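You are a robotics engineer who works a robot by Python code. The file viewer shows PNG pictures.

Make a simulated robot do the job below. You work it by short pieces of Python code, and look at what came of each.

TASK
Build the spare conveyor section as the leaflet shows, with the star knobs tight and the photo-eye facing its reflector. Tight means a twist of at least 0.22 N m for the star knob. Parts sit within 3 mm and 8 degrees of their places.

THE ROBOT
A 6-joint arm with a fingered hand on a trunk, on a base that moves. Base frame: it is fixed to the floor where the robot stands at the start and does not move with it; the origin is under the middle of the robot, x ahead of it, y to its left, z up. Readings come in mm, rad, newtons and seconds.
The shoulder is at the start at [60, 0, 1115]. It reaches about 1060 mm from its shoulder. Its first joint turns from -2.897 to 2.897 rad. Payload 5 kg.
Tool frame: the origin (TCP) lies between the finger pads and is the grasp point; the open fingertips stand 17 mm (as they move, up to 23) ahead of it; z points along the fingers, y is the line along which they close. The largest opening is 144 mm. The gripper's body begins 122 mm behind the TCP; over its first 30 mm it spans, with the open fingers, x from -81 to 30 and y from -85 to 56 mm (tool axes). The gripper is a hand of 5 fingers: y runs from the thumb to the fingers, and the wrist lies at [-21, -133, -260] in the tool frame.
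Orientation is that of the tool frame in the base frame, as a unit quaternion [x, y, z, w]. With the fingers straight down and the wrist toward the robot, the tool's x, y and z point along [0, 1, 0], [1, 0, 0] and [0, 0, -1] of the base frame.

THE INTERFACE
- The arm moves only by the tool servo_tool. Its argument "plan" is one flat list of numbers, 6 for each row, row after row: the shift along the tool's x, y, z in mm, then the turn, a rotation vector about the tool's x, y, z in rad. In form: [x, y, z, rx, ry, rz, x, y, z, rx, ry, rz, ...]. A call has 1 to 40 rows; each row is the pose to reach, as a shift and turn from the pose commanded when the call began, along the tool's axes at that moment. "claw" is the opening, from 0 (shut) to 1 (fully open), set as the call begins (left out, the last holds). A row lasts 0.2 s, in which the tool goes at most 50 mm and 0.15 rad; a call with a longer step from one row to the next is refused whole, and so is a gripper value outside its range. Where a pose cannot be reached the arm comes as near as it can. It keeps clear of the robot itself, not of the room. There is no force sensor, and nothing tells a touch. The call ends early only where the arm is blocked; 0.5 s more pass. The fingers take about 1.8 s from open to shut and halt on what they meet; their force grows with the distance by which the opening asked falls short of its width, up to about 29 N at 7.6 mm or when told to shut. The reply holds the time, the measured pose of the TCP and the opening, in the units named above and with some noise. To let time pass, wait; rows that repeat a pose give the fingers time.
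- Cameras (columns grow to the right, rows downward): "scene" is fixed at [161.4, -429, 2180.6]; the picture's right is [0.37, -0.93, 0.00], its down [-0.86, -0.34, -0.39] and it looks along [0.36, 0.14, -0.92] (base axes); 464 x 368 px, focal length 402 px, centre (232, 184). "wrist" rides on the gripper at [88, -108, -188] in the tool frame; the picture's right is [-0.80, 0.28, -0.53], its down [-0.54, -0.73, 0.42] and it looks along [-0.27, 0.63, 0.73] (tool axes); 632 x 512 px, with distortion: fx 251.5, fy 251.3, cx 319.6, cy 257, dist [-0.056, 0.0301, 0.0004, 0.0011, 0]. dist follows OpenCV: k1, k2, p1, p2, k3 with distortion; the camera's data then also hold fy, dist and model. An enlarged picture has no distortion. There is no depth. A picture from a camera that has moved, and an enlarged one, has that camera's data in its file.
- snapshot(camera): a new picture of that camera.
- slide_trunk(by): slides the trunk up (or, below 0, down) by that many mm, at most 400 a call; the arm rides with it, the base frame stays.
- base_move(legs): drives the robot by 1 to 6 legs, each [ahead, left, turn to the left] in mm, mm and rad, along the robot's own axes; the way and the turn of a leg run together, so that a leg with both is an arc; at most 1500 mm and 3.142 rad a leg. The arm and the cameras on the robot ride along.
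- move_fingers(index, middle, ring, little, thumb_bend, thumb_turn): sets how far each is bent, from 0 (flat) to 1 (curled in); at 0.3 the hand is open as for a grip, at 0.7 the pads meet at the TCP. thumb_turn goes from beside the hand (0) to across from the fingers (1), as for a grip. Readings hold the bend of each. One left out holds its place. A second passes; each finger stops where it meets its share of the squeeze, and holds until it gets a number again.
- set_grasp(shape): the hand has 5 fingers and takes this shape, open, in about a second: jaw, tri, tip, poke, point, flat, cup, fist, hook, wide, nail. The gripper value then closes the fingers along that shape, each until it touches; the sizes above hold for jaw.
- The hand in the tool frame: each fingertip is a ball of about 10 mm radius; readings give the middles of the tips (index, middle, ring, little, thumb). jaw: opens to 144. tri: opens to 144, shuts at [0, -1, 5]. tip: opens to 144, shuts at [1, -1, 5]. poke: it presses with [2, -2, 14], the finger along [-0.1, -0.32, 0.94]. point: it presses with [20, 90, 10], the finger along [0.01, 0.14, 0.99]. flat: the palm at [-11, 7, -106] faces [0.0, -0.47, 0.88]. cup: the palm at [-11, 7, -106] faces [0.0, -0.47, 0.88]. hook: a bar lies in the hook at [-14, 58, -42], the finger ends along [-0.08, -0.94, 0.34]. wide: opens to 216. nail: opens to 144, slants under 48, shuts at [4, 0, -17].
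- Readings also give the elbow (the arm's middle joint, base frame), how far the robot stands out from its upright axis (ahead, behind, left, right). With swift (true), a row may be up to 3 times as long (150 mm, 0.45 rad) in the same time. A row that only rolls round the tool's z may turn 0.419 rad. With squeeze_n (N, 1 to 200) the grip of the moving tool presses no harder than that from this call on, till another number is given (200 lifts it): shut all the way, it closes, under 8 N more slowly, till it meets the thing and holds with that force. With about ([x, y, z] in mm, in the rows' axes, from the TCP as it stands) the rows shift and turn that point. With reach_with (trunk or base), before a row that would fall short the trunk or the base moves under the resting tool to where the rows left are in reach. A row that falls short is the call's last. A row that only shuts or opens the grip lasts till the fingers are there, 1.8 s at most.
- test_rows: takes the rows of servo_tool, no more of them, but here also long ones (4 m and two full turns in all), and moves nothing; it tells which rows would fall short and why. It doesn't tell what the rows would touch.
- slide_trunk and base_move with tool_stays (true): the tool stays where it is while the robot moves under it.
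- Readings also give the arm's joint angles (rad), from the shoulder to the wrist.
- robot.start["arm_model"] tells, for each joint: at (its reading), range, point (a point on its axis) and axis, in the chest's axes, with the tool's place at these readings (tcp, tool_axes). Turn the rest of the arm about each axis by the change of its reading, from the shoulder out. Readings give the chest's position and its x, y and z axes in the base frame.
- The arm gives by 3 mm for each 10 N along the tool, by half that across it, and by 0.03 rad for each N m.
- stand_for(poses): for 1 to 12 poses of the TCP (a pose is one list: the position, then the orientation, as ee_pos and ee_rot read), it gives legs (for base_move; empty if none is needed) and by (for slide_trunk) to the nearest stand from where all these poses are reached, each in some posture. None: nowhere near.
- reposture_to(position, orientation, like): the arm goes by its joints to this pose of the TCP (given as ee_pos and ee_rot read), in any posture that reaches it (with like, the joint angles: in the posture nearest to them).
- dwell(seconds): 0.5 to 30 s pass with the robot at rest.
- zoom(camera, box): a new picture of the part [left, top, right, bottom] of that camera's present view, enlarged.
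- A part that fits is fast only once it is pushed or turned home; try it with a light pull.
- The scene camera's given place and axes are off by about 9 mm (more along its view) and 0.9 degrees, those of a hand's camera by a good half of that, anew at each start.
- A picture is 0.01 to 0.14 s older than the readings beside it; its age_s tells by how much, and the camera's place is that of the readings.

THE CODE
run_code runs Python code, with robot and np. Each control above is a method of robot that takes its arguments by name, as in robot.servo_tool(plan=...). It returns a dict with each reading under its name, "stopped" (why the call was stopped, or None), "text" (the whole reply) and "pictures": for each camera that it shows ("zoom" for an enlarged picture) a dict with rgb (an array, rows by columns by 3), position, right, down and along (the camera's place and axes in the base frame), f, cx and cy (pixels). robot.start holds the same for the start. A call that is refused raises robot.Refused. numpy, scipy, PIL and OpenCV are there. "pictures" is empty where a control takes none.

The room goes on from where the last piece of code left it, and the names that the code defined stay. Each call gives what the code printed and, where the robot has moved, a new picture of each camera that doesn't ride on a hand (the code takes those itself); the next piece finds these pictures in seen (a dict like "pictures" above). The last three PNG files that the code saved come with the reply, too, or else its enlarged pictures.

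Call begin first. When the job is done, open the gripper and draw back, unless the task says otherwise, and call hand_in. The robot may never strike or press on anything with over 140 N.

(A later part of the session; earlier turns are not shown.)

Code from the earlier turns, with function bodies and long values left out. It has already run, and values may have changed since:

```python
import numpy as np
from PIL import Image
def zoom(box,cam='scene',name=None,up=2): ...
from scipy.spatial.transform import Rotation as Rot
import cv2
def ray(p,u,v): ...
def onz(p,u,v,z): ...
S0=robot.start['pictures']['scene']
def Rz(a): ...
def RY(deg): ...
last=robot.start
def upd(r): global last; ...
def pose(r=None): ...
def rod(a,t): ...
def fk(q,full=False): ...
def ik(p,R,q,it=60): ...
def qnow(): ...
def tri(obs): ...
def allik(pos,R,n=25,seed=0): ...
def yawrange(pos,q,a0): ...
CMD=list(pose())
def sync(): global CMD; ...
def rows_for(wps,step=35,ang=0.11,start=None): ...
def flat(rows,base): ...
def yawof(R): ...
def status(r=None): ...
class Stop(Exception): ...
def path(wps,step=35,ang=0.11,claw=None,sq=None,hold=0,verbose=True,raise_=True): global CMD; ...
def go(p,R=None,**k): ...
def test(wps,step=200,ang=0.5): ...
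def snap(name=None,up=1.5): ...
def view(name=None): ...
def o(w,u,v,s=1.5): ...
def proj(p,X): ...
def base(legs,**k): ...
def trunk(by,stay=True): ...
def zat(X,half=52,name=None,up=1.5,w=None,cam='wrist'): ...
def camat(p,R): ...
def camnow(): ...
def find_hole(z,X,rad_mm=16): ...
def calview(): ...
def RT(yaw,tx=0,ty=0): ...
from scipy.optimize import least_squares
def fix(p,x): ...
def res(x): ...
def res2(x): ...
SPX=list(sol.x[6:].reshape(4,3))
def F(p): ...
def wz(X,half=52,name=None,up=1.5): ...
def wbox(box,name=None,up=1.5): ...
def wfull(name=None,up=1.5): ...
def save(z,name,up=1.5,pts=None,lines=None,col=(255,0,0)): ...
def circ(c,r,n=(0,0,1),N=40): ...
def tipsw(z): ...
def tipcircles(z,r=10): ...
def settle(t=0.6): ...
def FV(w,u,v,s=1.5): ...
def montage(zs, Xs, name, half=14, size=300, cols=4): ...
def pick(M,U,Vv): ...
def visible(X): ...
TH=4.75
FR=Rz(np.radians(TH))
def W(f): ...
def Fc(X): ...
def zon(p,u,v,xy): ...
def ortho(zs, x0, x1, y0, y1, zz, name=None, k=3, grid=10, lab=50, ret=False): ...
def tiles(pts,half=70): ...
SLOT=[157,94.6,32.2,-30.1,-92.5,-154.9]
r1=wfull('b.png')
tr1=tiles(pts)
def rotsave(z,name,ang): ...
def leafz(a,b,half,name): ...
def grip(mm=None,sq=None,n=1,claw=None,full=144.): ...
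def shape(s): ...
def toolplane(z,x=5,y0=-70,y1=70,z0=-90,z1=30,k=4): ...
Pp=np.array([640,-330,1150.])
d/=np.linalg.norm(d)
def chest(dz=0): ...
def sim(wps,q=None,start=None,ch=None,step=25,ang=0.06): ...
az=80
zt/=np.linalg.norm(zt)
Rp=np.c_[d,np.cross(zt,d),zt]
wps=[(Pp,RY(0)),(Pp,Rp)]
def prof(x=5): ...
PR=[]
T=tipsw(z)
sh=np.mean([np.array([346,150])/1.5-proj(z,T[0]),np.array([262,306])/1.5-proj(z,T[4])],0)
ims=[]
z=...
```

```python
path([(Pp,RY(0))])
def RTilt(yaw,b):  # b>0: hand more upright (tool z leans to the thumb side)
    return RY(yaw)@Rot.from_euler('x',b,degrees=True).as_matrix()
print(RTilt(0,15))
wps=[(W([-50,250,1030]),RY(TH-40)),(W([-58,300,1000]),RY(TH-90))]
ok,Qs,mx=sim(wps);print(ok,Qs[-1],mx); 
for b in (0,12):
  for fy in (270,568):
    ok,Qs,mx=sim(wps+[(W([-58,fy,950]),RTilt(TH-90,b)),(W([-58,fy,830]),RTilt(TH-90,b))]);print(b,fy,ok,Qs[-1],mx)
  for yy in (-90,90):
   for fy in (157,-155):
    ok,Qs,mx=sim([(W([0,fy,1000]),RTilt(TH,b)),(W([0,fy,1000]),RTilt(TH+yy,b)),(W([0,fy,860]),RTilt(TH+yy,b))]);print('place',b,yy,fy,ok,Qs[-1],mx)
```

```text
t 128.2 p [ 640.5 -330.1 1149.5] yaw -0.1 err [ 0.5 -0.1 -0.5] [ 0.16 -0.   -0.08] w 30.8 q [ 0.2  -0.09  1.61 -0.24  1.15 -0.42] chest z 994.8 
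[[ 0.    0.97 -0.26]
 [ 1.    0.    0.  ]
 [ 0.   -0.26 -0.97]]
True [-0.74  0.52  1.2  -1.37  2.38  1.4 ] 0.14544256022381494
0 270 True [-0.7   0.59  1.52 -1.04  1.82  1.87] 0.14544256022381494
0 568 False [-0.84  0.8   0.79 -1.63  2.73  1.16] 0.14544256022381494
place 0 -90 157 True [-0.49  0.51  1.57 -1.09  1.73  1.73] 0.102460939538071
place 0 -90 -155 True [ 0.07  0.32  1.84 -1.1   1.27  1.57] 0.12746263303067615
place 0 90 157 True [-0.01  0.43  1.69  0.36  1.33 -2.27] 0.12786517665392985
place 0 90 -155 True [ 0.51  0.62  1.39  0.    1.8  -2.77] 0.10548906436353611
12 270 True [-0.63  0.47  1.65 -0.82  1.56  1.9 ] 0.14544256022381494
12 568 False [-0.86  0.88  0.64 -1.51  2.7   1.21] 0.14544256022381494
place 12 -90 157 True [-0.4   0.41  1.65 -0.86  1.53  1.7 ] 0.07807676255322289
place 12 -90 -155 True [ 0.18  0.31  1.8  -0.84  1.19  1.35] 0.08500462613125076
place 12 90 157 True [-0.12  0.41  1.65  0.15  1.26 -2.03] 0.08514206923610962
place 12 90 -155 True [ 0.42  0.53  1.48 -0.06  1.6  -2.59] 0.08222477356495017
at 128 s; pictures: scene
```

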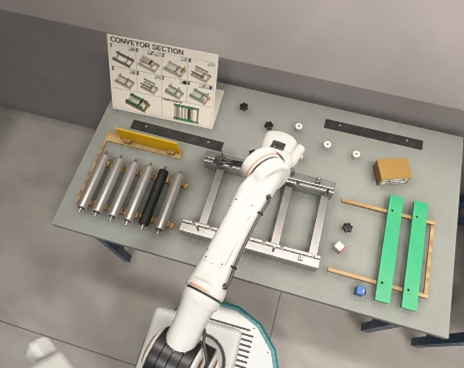

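```python
print(Fc([*last['robot x, y, heading'][:2],0]))
base([[0,165,0]])
print(Fc([*last['robot x, y, heading'][:2],0]))
trunk(-40)
B=12
wps=[(W([-58,230,1030]),RTilt(TH-40,6)),(W([-58,240,960]),RTilt(TH-90,B))]
ok,Qs,mx=sim(wps);print(ok,Qs[-1],mx)
path(wps);settle()
r2=wfull('b.png')
RK=[270.8,330.4,388.8,448.4,508.4,568]
ax=[wz(W([x,RK[i],828])) for x in (66,-186) for i in (0,1)]
M=montage(ax,[W([x,RK[i],828]) for x in (66,-186) for i in (0,1)],'a.png',half=25)
```

```text
[-589.56    4.86    0.  ]
[12.6, -149.3, 0.102] None
t 129.9 p [ 622.2 -164.5 1149.1] yaw 0.0 err [0. 0. 0.] [0. 0. 0.] w 30.8 q [ 0.2  -0.09  1.61 -0.24  1.15 -0.43] chest z 993.7 
[-596.45  174.31    0.  ]
t 131.2 p [ 622.5 -164.3 1149. ] yaw 0.0 err [0. 0. 0.] [0. 0. 0.] w 30.8 q [ 0.2  -0.07  1.5  -0.28  1.26 -0.46] chest z 956.8 
True [-0.29  0.08  1.74 -0.97  1.77  1.4 ] 0.1178028163754854
t 135.0 p [544.3 -38.6 958.7] yaw -85.2 err [ 0.54  0.65 -1.3 ] [0.17 0.07 0.1 ] w 30.8 q [-0.29  0.09  1.74 -0.96  1.76  1.41] chest z 956.8
at 136 s; pictures: scene, b.png, a.png
```

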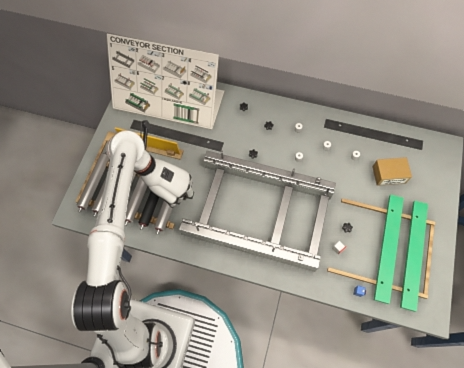

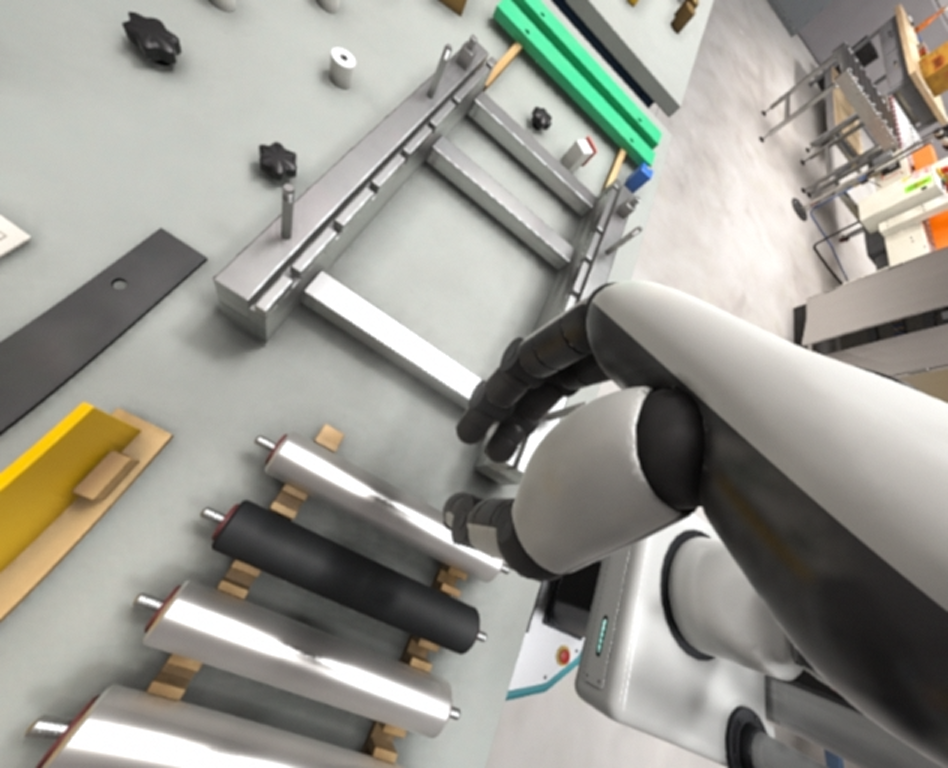

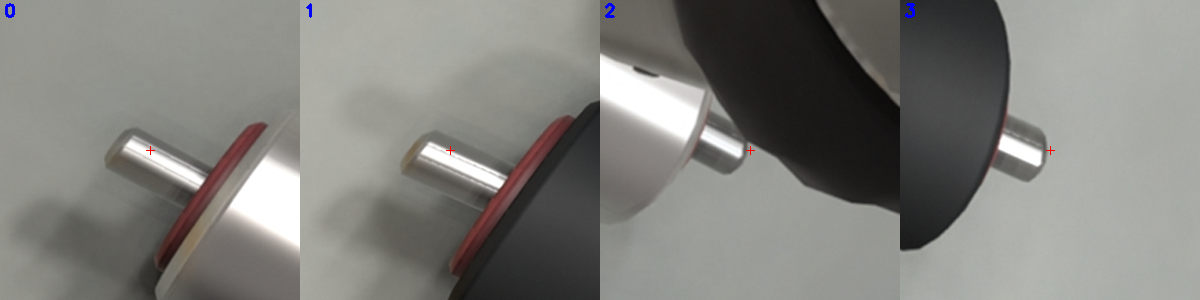

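```python
def onf(ob,axis,val):
    o_,d_=ray(*ob); o_=Fc(o_); d_=d_@FR; return o_+d_*(val-o_[axis])/d_[axis]
print(Fc(r1['position']),Fc(r2['position']))
print(onf(pick(M,117,146),1,271.2),onf(pick(M,414,150),1,330.8),onf(pick(M,738,157),1,270.8),onf(pick(M,1038,154),1,330.4))
tr2=tiles(W([[x,y,828] for x in (-150,-30,50) for y in (280,380)]),60)+[ax[2],ax[3]]
a=ortho(tr1,-200,90,240,480,826,k=3);b=ortho([r2]+tr2,-200,90,240,480,826,k=3)
Image.fromarray(np.hstack([a,b])).save('a.png')
```

```text
[-167.39  279.2  1228.88] [  33.18  303.62 1165.87]
[ 72.14 271.2  812.69] [ 68.27 330.8  847.68] [-196.94  270.8   808.31] [-174.74  330.4   842.52]
at 136 s; pictures: a.png
```

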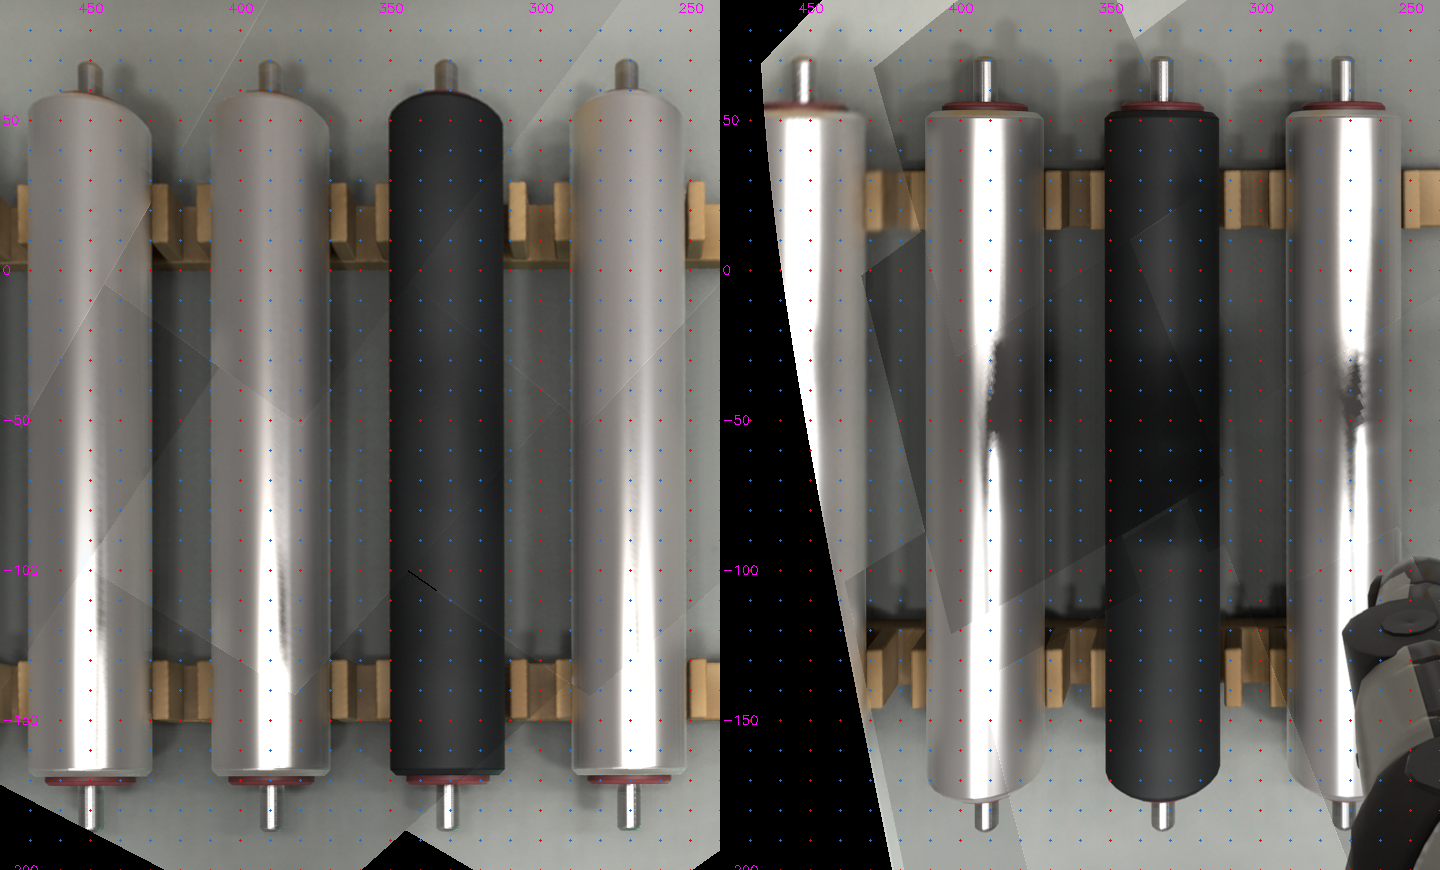

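```python
def fine(p,R,tol=0.35,it=3,verbose=True,step=25):
    p=np.array(p,float)
    if np.linalg.norm(CMD[0]-p)>3 or Rot.from_matrix(CMD[1]@R.T).magnitude()>0.02: go(p,R,verbose=False,step=step)
    for k in range(it+1):
        settle(0.5); pm,Rm=pose(); e=p-pm; er=Rot.from_matrix(R@Rm.T)
        if (np.linalg.norm(e)<tol and er.magnitude()<0.003) or k==it: break
        if np.linalg.norm(e)>8: print('large error',e); break
        go(CMD[0]+e,er.as_matrix()@CMD[1],verbose=False)
    if verbose: print('fine',Fc(pm),'res',e@FR,np.degrees(er.as_rotvec())@FR,'it',k)
def roller_lines(c,a,cam):
    a=a/np.linalg.norm(a); v=c-cam; v=v-a*(v@a); D=np.linalg.norm(v); v/=D; n=np.cross(a,v); L=[]
    for r,h0,h1 in ((19,-111,111),(4,114,129),(4,-114,-129)):
        for s in (1,-1):
            off=r*(s*n*np.sqrt(1-(r/D)**2)-v*r/D); L.append([c+off+a*h0,c+off+a*h1])
    L+=[circ(c+a*129,3.3,a),circ(c-a*129,3.3,a),circ(c+a*111,19,a),circ(c-a*111,19,a)]
    return L
EX=FR[:,0];EY=FR[:,1];EZ=np.array([0,0,1.])
Rg=RTilt(TH-90,B); cR=W([-57.5,272,824])
grip(41,n=2)
fine(cR-Rg@[0,0,4.5]+[0,0,45],Rg)
z=wbox([130,200,460,470]); save(z,'a.png',up=2,lines=roller_lines(cR,EX,z['position']))
z=wz(cR+EX*120); save(z,'b.png',lines=roller_lines(cR,EX,z['position']))
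```

```text
grip w 39.7 tips [[11.9, 30.4, 6.0], [-12.3, 30.7, 6.0], [-35.1, -10.0, -79.4], [-50.8, -11.1, -88.3], [0.0, -32.1, 4.3]] bend [0.59, 0.59, 0.95, 0.96, 0.59, 1.0]
fine [-57.29 271.1  873.  ] res [-0.21 -0.03  0.4 ] [0.05 0.01 0.26] it 3
at 141 s; pictures: scene, a.png, b.png
```

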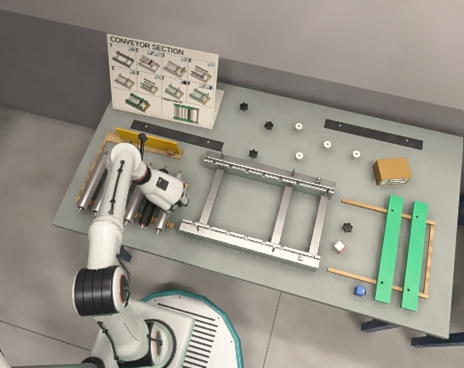

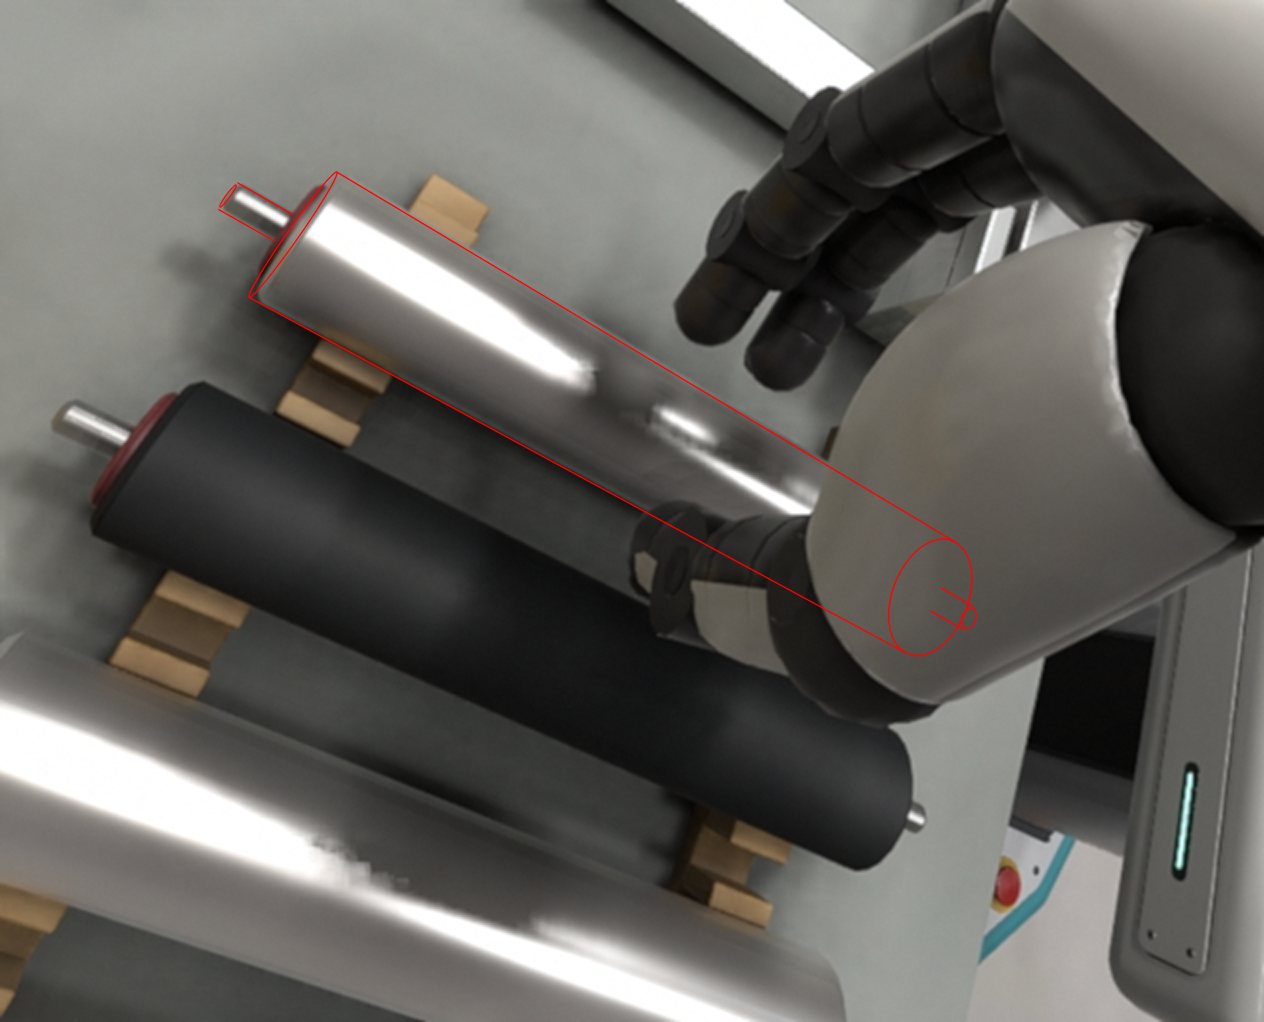

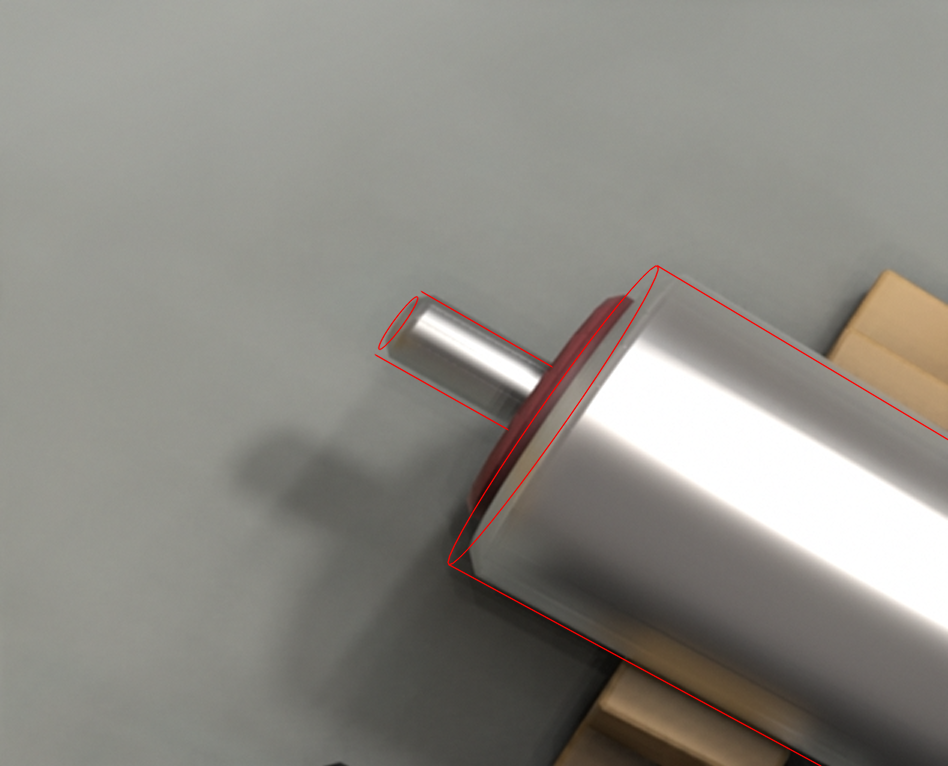

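```python
cR=W([-58.2,271.7,824])
go(CMD[0]+[0,0,-25]+(cR-W([-57.5,272,824])),step=15,verbose=False)
fine(cR-Rg@[0,0,4.5],Rg,step=6,it=1)
wbox([130,200,460,470],'a.png')
grip(0,sq=20,n=4);settle();status()
z=wbox([130,200,460,470]); save(z,'b.png',up=1.5,lines=roller_lines(cR,EX,z['position']))
go(CMD[0]+[0,0,40],step=8);settle()
print(last['width'],last['fingertips'])
p,R=pose()
z=wbox([130,200,460,470]); save(z,'c.png',up=1.5,lines=roller_lines(p+R@[0,0,4.5],R[:,0],z['position']))
```

```text
fine [-56.71 270.75 828.7 ] res [-1.49  0.02 -0.3 ] [ 0.05 -0.19  0.01] it 1
grip w 33.0 tips [[13.7, 26.5, 5.1], [-13.1, 27.2, 6.2], [-36.0, -9.6, -90.9], [-51.9, -8.1, -98.5], [-0.1, -25.2, 4.5]] bend [0.6, 0.6, 1.0, 1.0, 0.61, 1.0]
t 147.1 p [541.7  -7.2 827.8] yaw -85.2 err [ 1.77 -0.59 -0.8 ] [-0.12  0.25  0.09] w 33.0 q [-0.35  0.23  1.9  -0.85  1.45  1.72] chest z 957.5 
t 148.3 p [541.8  -7.1 868.9] yaw -85.3 err [ 1.87 -0.49  0.3 ] [-0.    0.16 -0.04] w 32.6 q [-0.35  0.18  1.85 -0.88  1.55  1.64] chest z 957.5 
32.6 [[13.7, 26.5, 5.1], [-13.1, 27.2, 6.2], [-35.1, -7.2, -92.4], [-51.8, -8.1, -99.9], [0.3, -25.8, 4.2]]
at 149 s; pictures: scene, a.png, b.png, c.png
```

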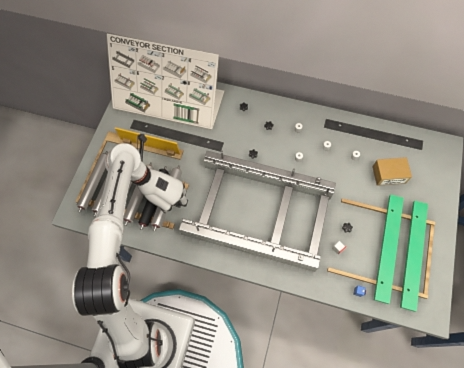

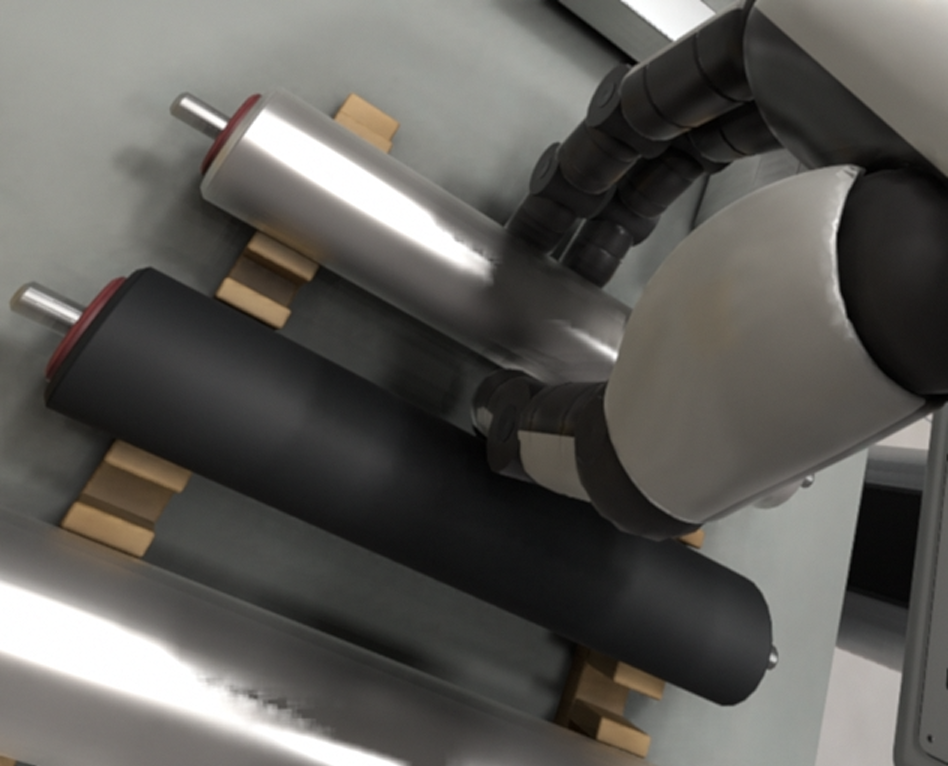

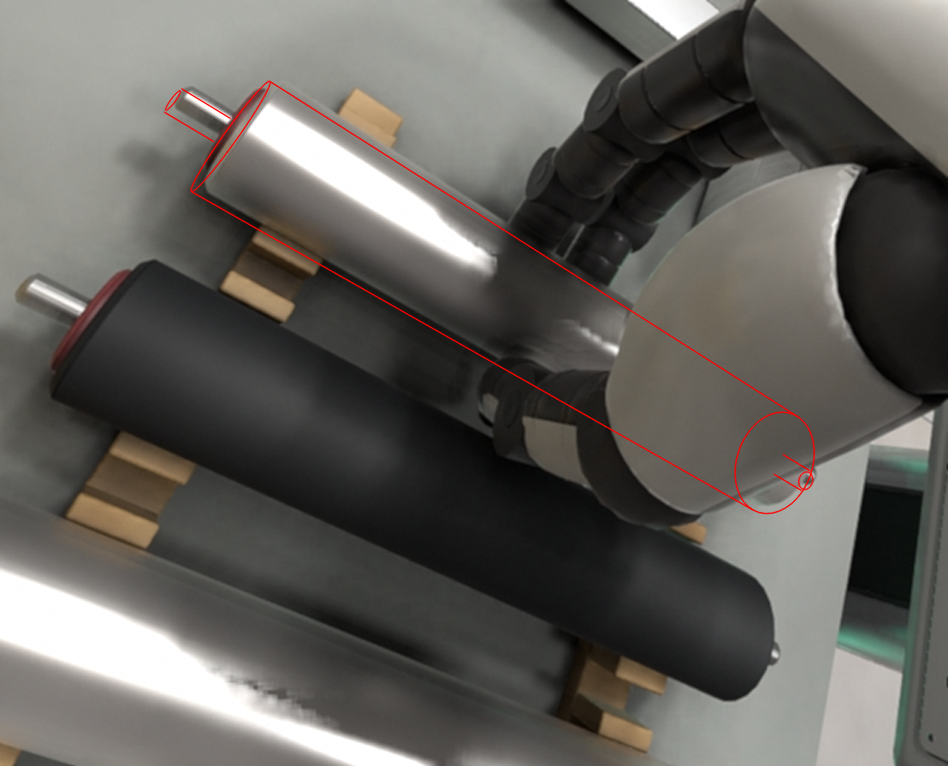

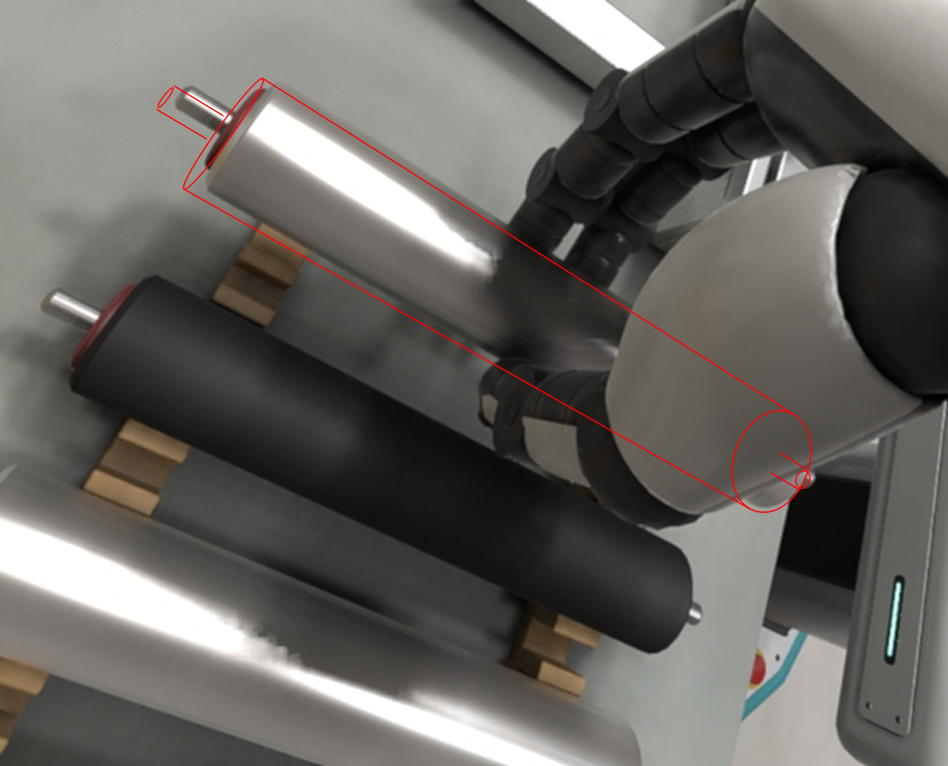

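```python
hold0=np.array([-2.7,0.8,4.5])
go(CMD[0]+[0,0,90],verbose=False)
tgt=W([0,SLOT[3],882])
go(tgt-Rg@hold0+[0,0,70],Rg,verbose=False)
fine(tgt-Rg@hold0,Rg,step=15)
def slot_lines(fy,zt=867):
    L=[]
    for s in (1,-1):
        for e in (1,-1):
            L.append((W([[s*116,fy+e*25,zt],[s*116,fy+e*5,zt],[s*124.5,fy+e*5,zt],[s*124.5,fy+e*25,zt]]),(0,200,0)))
        L.append((W([[s*130,fy-25,zt],[s*130,fy+25,zt]]),(0,200,0)))
    return L
def look_roller(k,hold):
    p,R=pose(); c=p+R@hold
    za=wz(c+R[:,0]*120,45); zb=wz(c-R[:,0]*122,40)
    for z,n in ((za,'a.png'),(zb,'b.png')): save(z,n,lines=roller_lines(c,R[:,0],z['position'])+slot_lines(SLOT[k]))
    return za,zb
za,zb=look_roller(3,hold0)
zs=zat(W([0,SLOT[3],867]),half=60,w=S0,cam='scene',name='c.png',up=2)
```

```text
fine [  1.86 -30.24 884.7 ] res [ 0.84 -0.02  1.87] [ 0.05 -0.    0.37] it 3
at 158 s; pictures: scene, a.png, b.png, c.png
```

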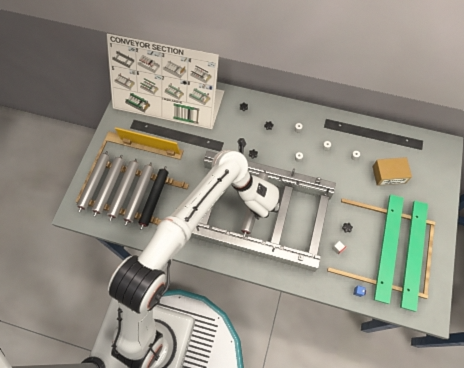

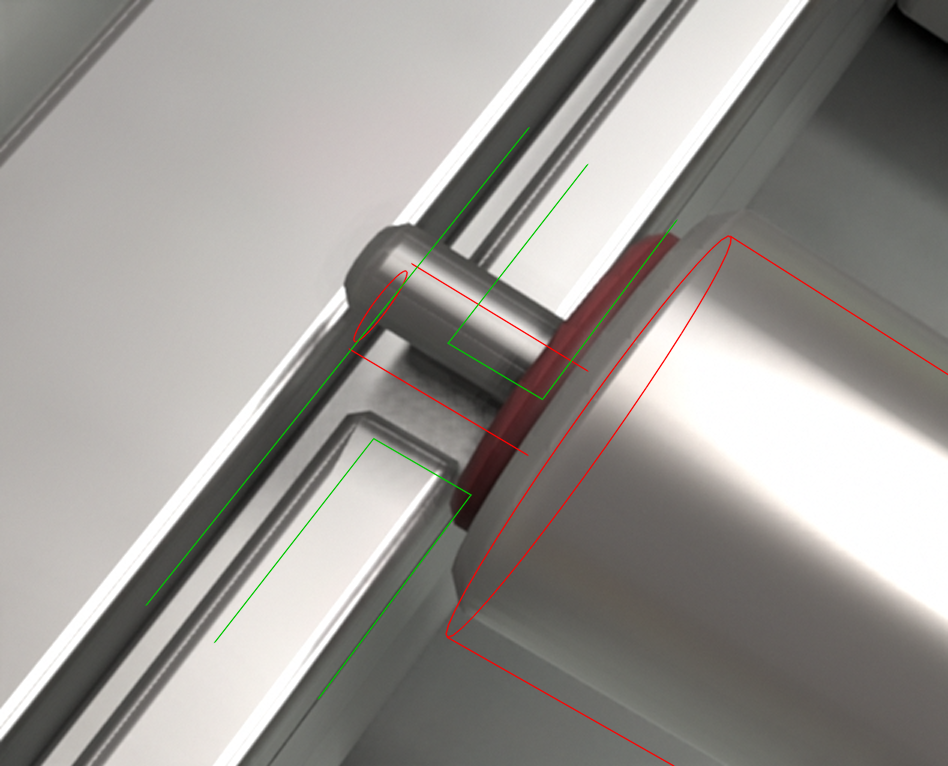

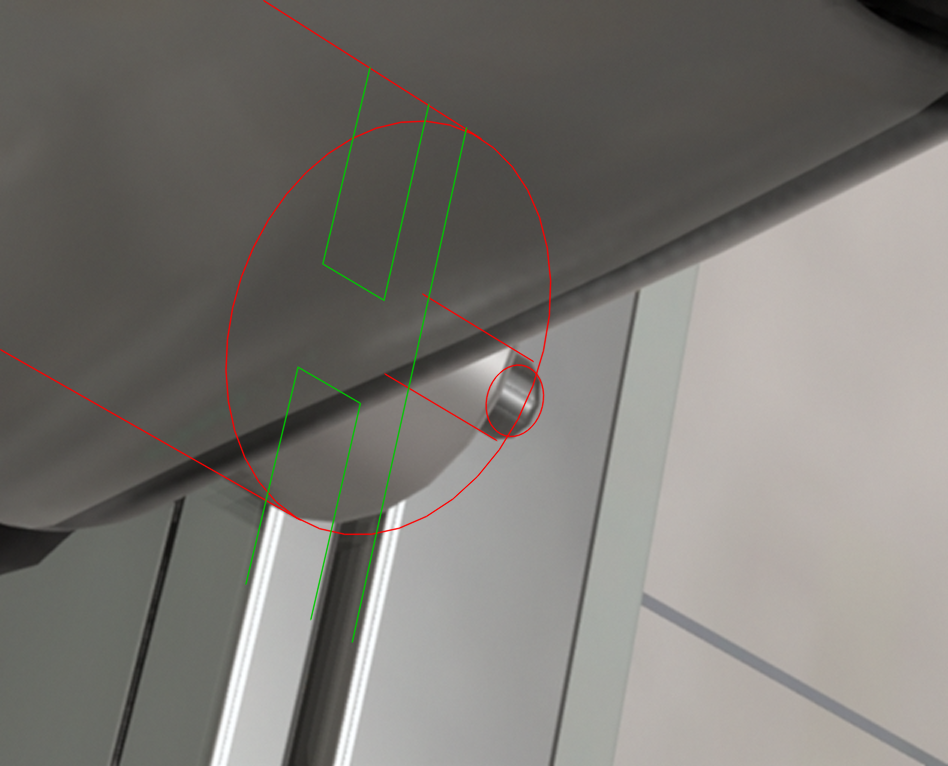

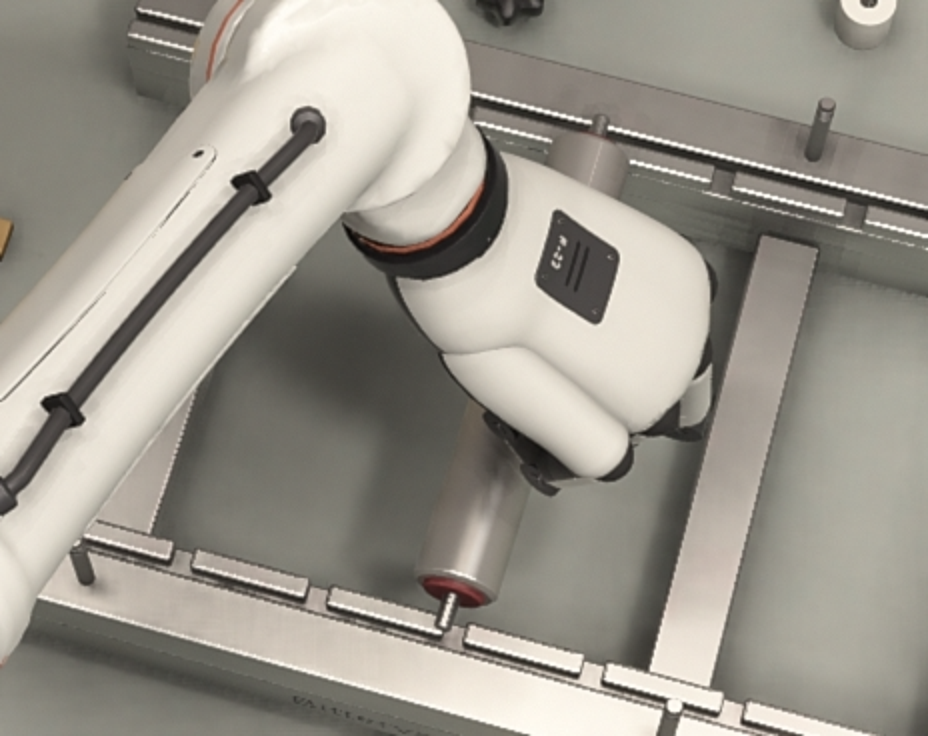

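```python
STf=np.array([[143,132,923.3],[143.5,-130.5,923.3],[-143.2,131.7,923.3],[-142.7,-130.7,923.3]])
KP=list(W(STf))+SPX+[W([157,-287,867]),W([-157,-287.5,867]),W([156,196,867]),W([-157,196,867])]
sz=[zat(X,half=39,w=S0,cam='scene') for X in KP]
M=montage(sz,KP,'a.png',half=45,size=360)
print(last['fingertips'],last['width'])
```

```text
[[10.8, 26.3, 4.7], [-11.7, 26.8, 5.3], [-35.8, -5.6, -92.7], [-51.8, -8.1, -99.9], [0.3, -25.8, 4.2]] 33.2
at 158 s; pictures: a.png
```

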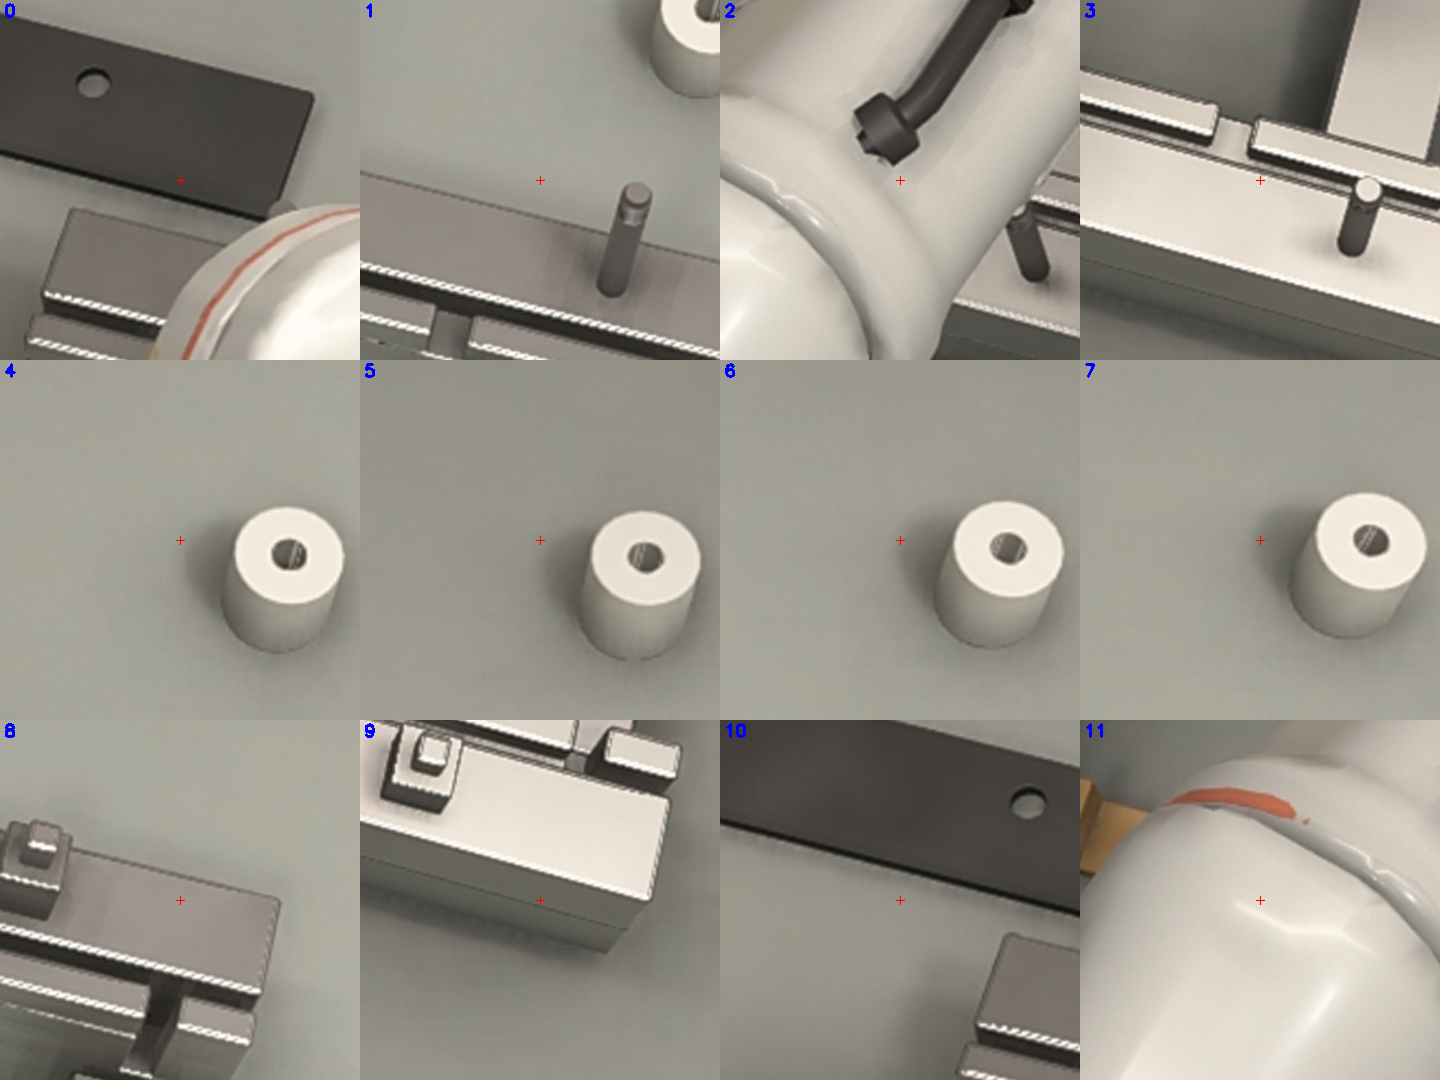

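```python
pk={0:(281,211),1:(636,193),3:(1367,190),4:(289,555),5:(646,557),6:(1008,548),7:(1371,540),8:(280,898),9:(653,902),10:(1008,932)}
SC=[(KP[i],pick(M,*uv)) for i,uv in pk.items()]
def rs(x):
    out=[]
    for X,(z,u,v) in SC:
        q=fix(z,x); out+=list((proj(q,X)-[u,v])*((X-q['position'])@q['along'])/q['f'])
    return np.r_[out,x[:3]/20,x[3:]/30]
so=least_squares(rs,np.zeros(6));print(so.x,so.fun[:-6].reshape(-1,2).T)
SE=so.x.copy(); SF=fix(S0,SE)
def szoom(X,half=39,name=None,up=2):
    z=fix(zat(X,half,w=SF,cam='scene'),SE); z['tool']=pose(); z['tips']=np.array(last['fingertips'])
    if name: save(z,name,up)
    return z
p,R=pose(); c=p+R@hold0
sa=szoom(c+EX*129); sb=szoom(c-EX*129)
M=montage([za,sa,zb,sb],[c+EX*129]*2+[c-EX*129]*2,'a.png',half=20,size=400)
```

```text
[  4.66   3.71  -9.67   6.59 -22.2   14.26] [[ 0.27  0.61 -0.61 -0.58 -0.51 -0.42 -0.42  1.55 -0.26  0.37]
 [-0.37 -0.41 -0.31 -0.46 -0.26 -0.24 -0.11  1.18  0.26  0.74]]
at 158 s; pictures: a.png
```

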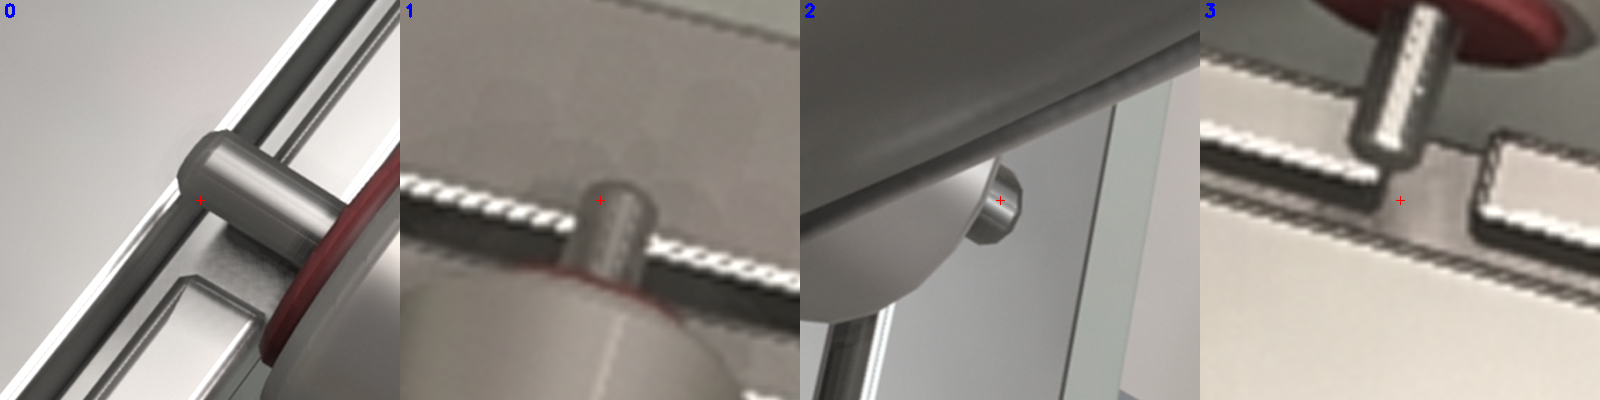

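```python
tf=tri([pick(M,196,152),pick(M,620,190)]);tn=tri([pick(M,1001,207),pick(M,1385,155)])
print(Fc(tf[0]),tf[1],Fc(tn[0]),tn[1],np.linalg.norm(tf[0]-tn[0]))
print(Fc(c+R[:,0]*129),Fc(c-R[:,0]*129))
print((tf[0]-p)@R,(tn[0]-p)@R)
```

```text
[129.85 -32.63 882.28] [1.22 1.22] [-126.63  -28.1   883.51] [0.42 0.42] 256.5233982387429
[128.16 -30.91 880.13] [-129.83  -29.24  880.14]
[128.     2.02   2.04] [-128.5    -1.03    1.44]
at 158 s; pictures: none, as the robot has not moved
```

```python
def nudge(df=(0,0,0),yaw=0,about=None,rv=None,step=5,verbose=True):
    dR=Rz(np.radians(yaw)) if rv is None else Rot.from_rotvec(np.radians(FR@np.array(rv,float))).as_matrix()
    a=CMD[0] if about is None else about
    p0,Ra=pose()
    go(a+dR@(CMD[0]-a)+FR@np.array(df,float),dR@CMD[1],step=step,verbose=False); settle(0.5)
    p1,Rb=pose()
    if verbose: print('moved',(p1-p0)@FR,np.degrees(Rot.from_matrix(Rb@Ra.T).as_rotvec())@FR,'at',Fc(p1),'lag',(p1-CMD[0])@FR,'w',last['width'])
nudge([-1.6,0.3,-8],0.9)
def look2(k,ends,name='a.png',half=22):
    p,R=pose(); E=[p+R@e for e in ends]
    zs=[wz(E[0],45),szoom(E[0]),wz(E[1],40),szoom(E[1])]
    zz=[]
    for z in zs:
        q=dict(z); im=np.ascontiguousarray(z['rgb']).copy()
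        for L,c in slot_lines(SLOT[k]):
            cv2.polylines(im,[np.round((proj(z,L)-0.5)*16).astype(np.int32)],False,c,1,cv2.LINE_AA,4)
        q['rgb']=im; zz.append(q)
    print('pred tips',Fc(E[0]),Fc(E[1]))
    return montage(zz,[E[0]]*2+[E[1]]*2,name,half=half,size=400)
ends=[(tf[0]-p)@R,(tn[0]-p)@R]
M=look2(3,ends)
```

```text
moved [-1.6   0.03 -7.3 ] [ 0.23 -0.33  0.89] at [  0.26 -30.2  877.4 ] lag [ 1.83 -0.64 -0.07] w 33.3
pred tips [128.28 -30.59 875.72] [-128.24  -30.06  875.47]
at 159 s; pictures: scene, a.png
```

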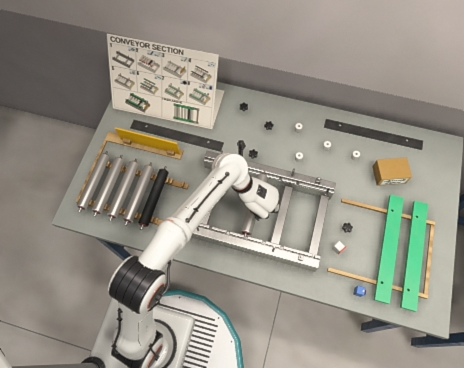

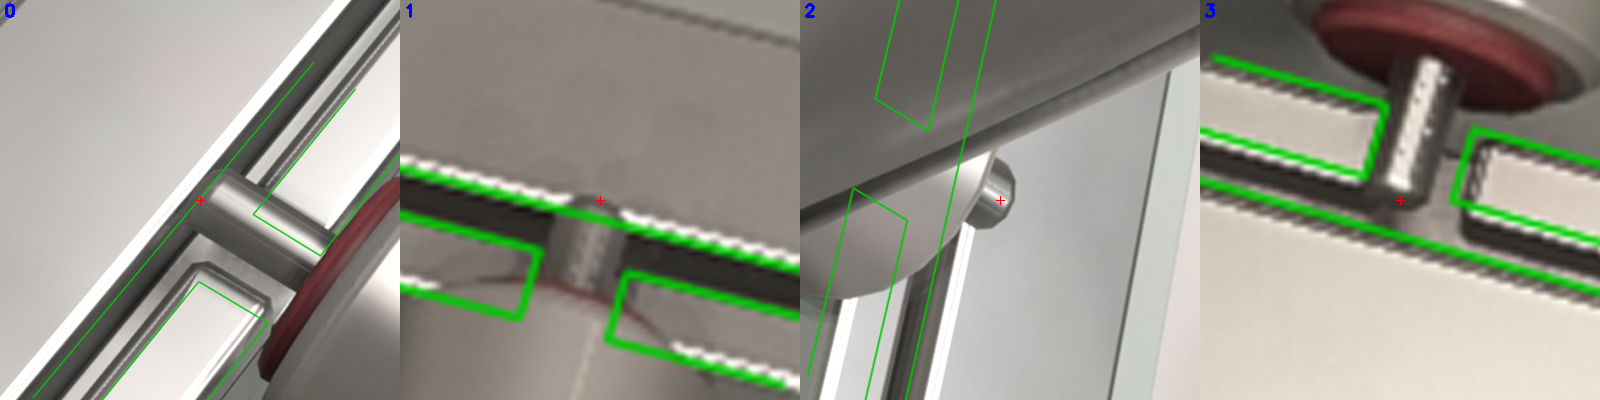

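```python
nudge([0,-0.6,-8],step=3)
M=look2(3,ends,'a.png')
nudge([0,0,-5],step=2.5)
M=look2(3,ends,'b.png');print(last['fingertips'])
```

```text
moved [-0.33  0.83 -8.6 ] [ 0.    0.13 -0.1 ] at [ -0.07 -29.37 868.8 ] lag [ 1.5   0.79 -0.67] w 32.9
pred tips [127.95 -29.99 866.84] [-128.57  -29.    867.15]
moved [ 0.39 -2.54 -4.8 ] [-0.   -0.13  0.1 ] at [  0.32 -31.92 864.  ] lag [ 1.89 -1.75 -0.47] w 32.9
pred tips [128.34 -32.3  862.32] [-128.18  -31.77  862.07]
[[12.3, 26.4, 5.1], [-11.7, 26.8, 5.3], [-35.8, -5.6, -92.7], [-51.8, -8.1, -99.9], [0.3, -25.8, 4.2]]
at 162 s; pictures: scene, a.png, b.png
```

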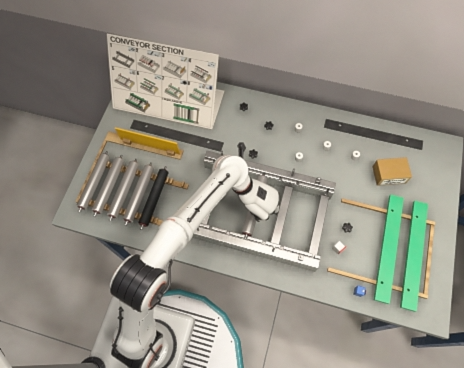

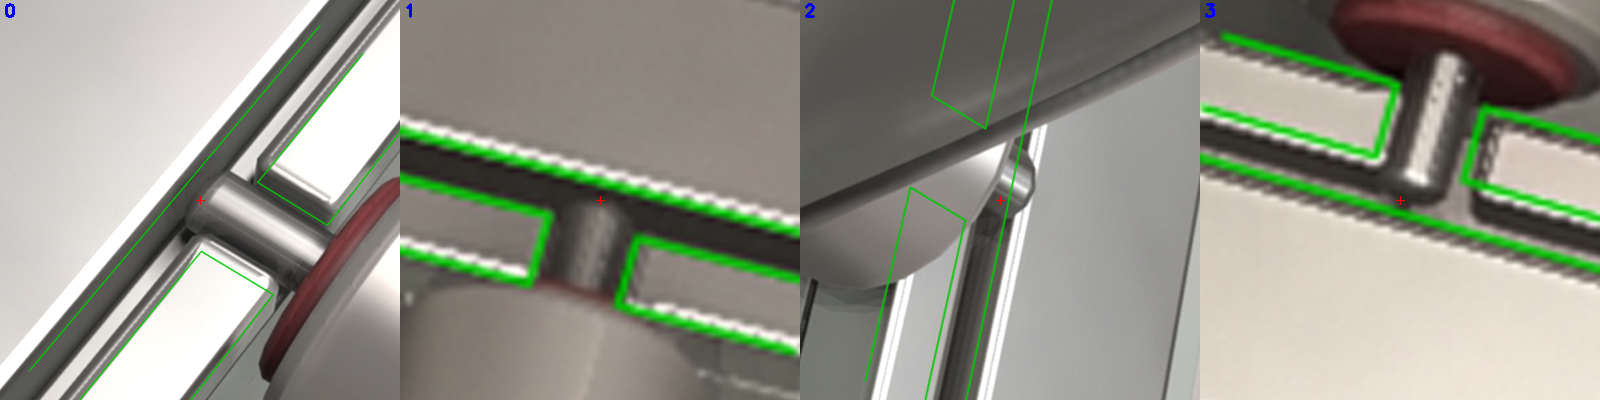

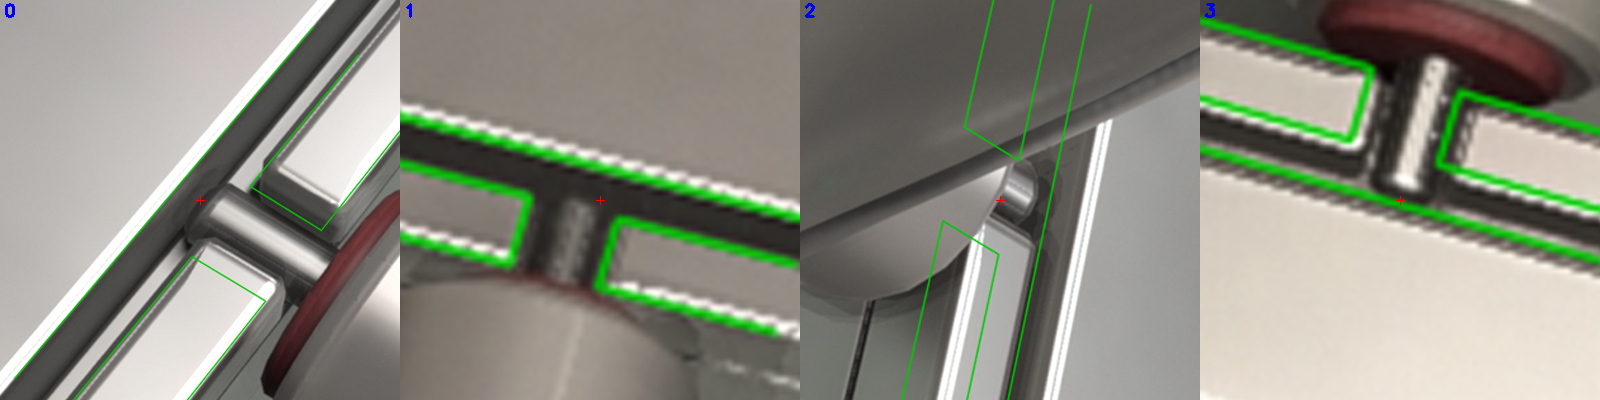

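```python
nudge([0,0,-1],step=2.5)
grip(42,n=3)
go(CMD[0]+[0,0,60],step=12);settle()
def check_roller(k,name='a.png'):
    E=[W([127,SLOT[k],862]),W([-127,SLOT[k],862])];p,R=pose()
    if R[:,0]@EX<0: E=E[::-1]
    return look2(k,[(e-p)@R for e in E],name)
M=check_roller(3)
# repeatability test: reading versus command, judged by a fixed mark
X=SPX[0];print(visible(X),proj(F(camnow()),X))
```

```text
moved [ 0.92  1.43 -0.5 ] [-0.11  0.02 -0.11] at [  1.24 -30.49 863.5 ] lag [ 2.81 -0.32  0.03] w 32.9
grip w 40.4 tips [[12.1, 31.0, 6.5], [-11.8, 31.3, 6.1], [-34.7, -10.4, -79.9], [-52.0, -10.3, -88.3], [0.7, -31.9, 4.3]] bend [0.58, 0.58, 0.96, 0.96, 0.59, 1.0]
t 166.7 p [ 624.5 -304.1  921.9] yaw -84.7 err [ 2.13 -0.28 -1.57] [ 0.14 -0.14  0.14] w 40.4 q [ 0.26  0.24  1.63 -0.85  1.4   1.08] chest z 957.6 
pred tips [127.  -30.1 862. ] [-127.   -30.1  862. ]
True [151.02 136.24]
at 167 s; pictures: scene, a.png
```

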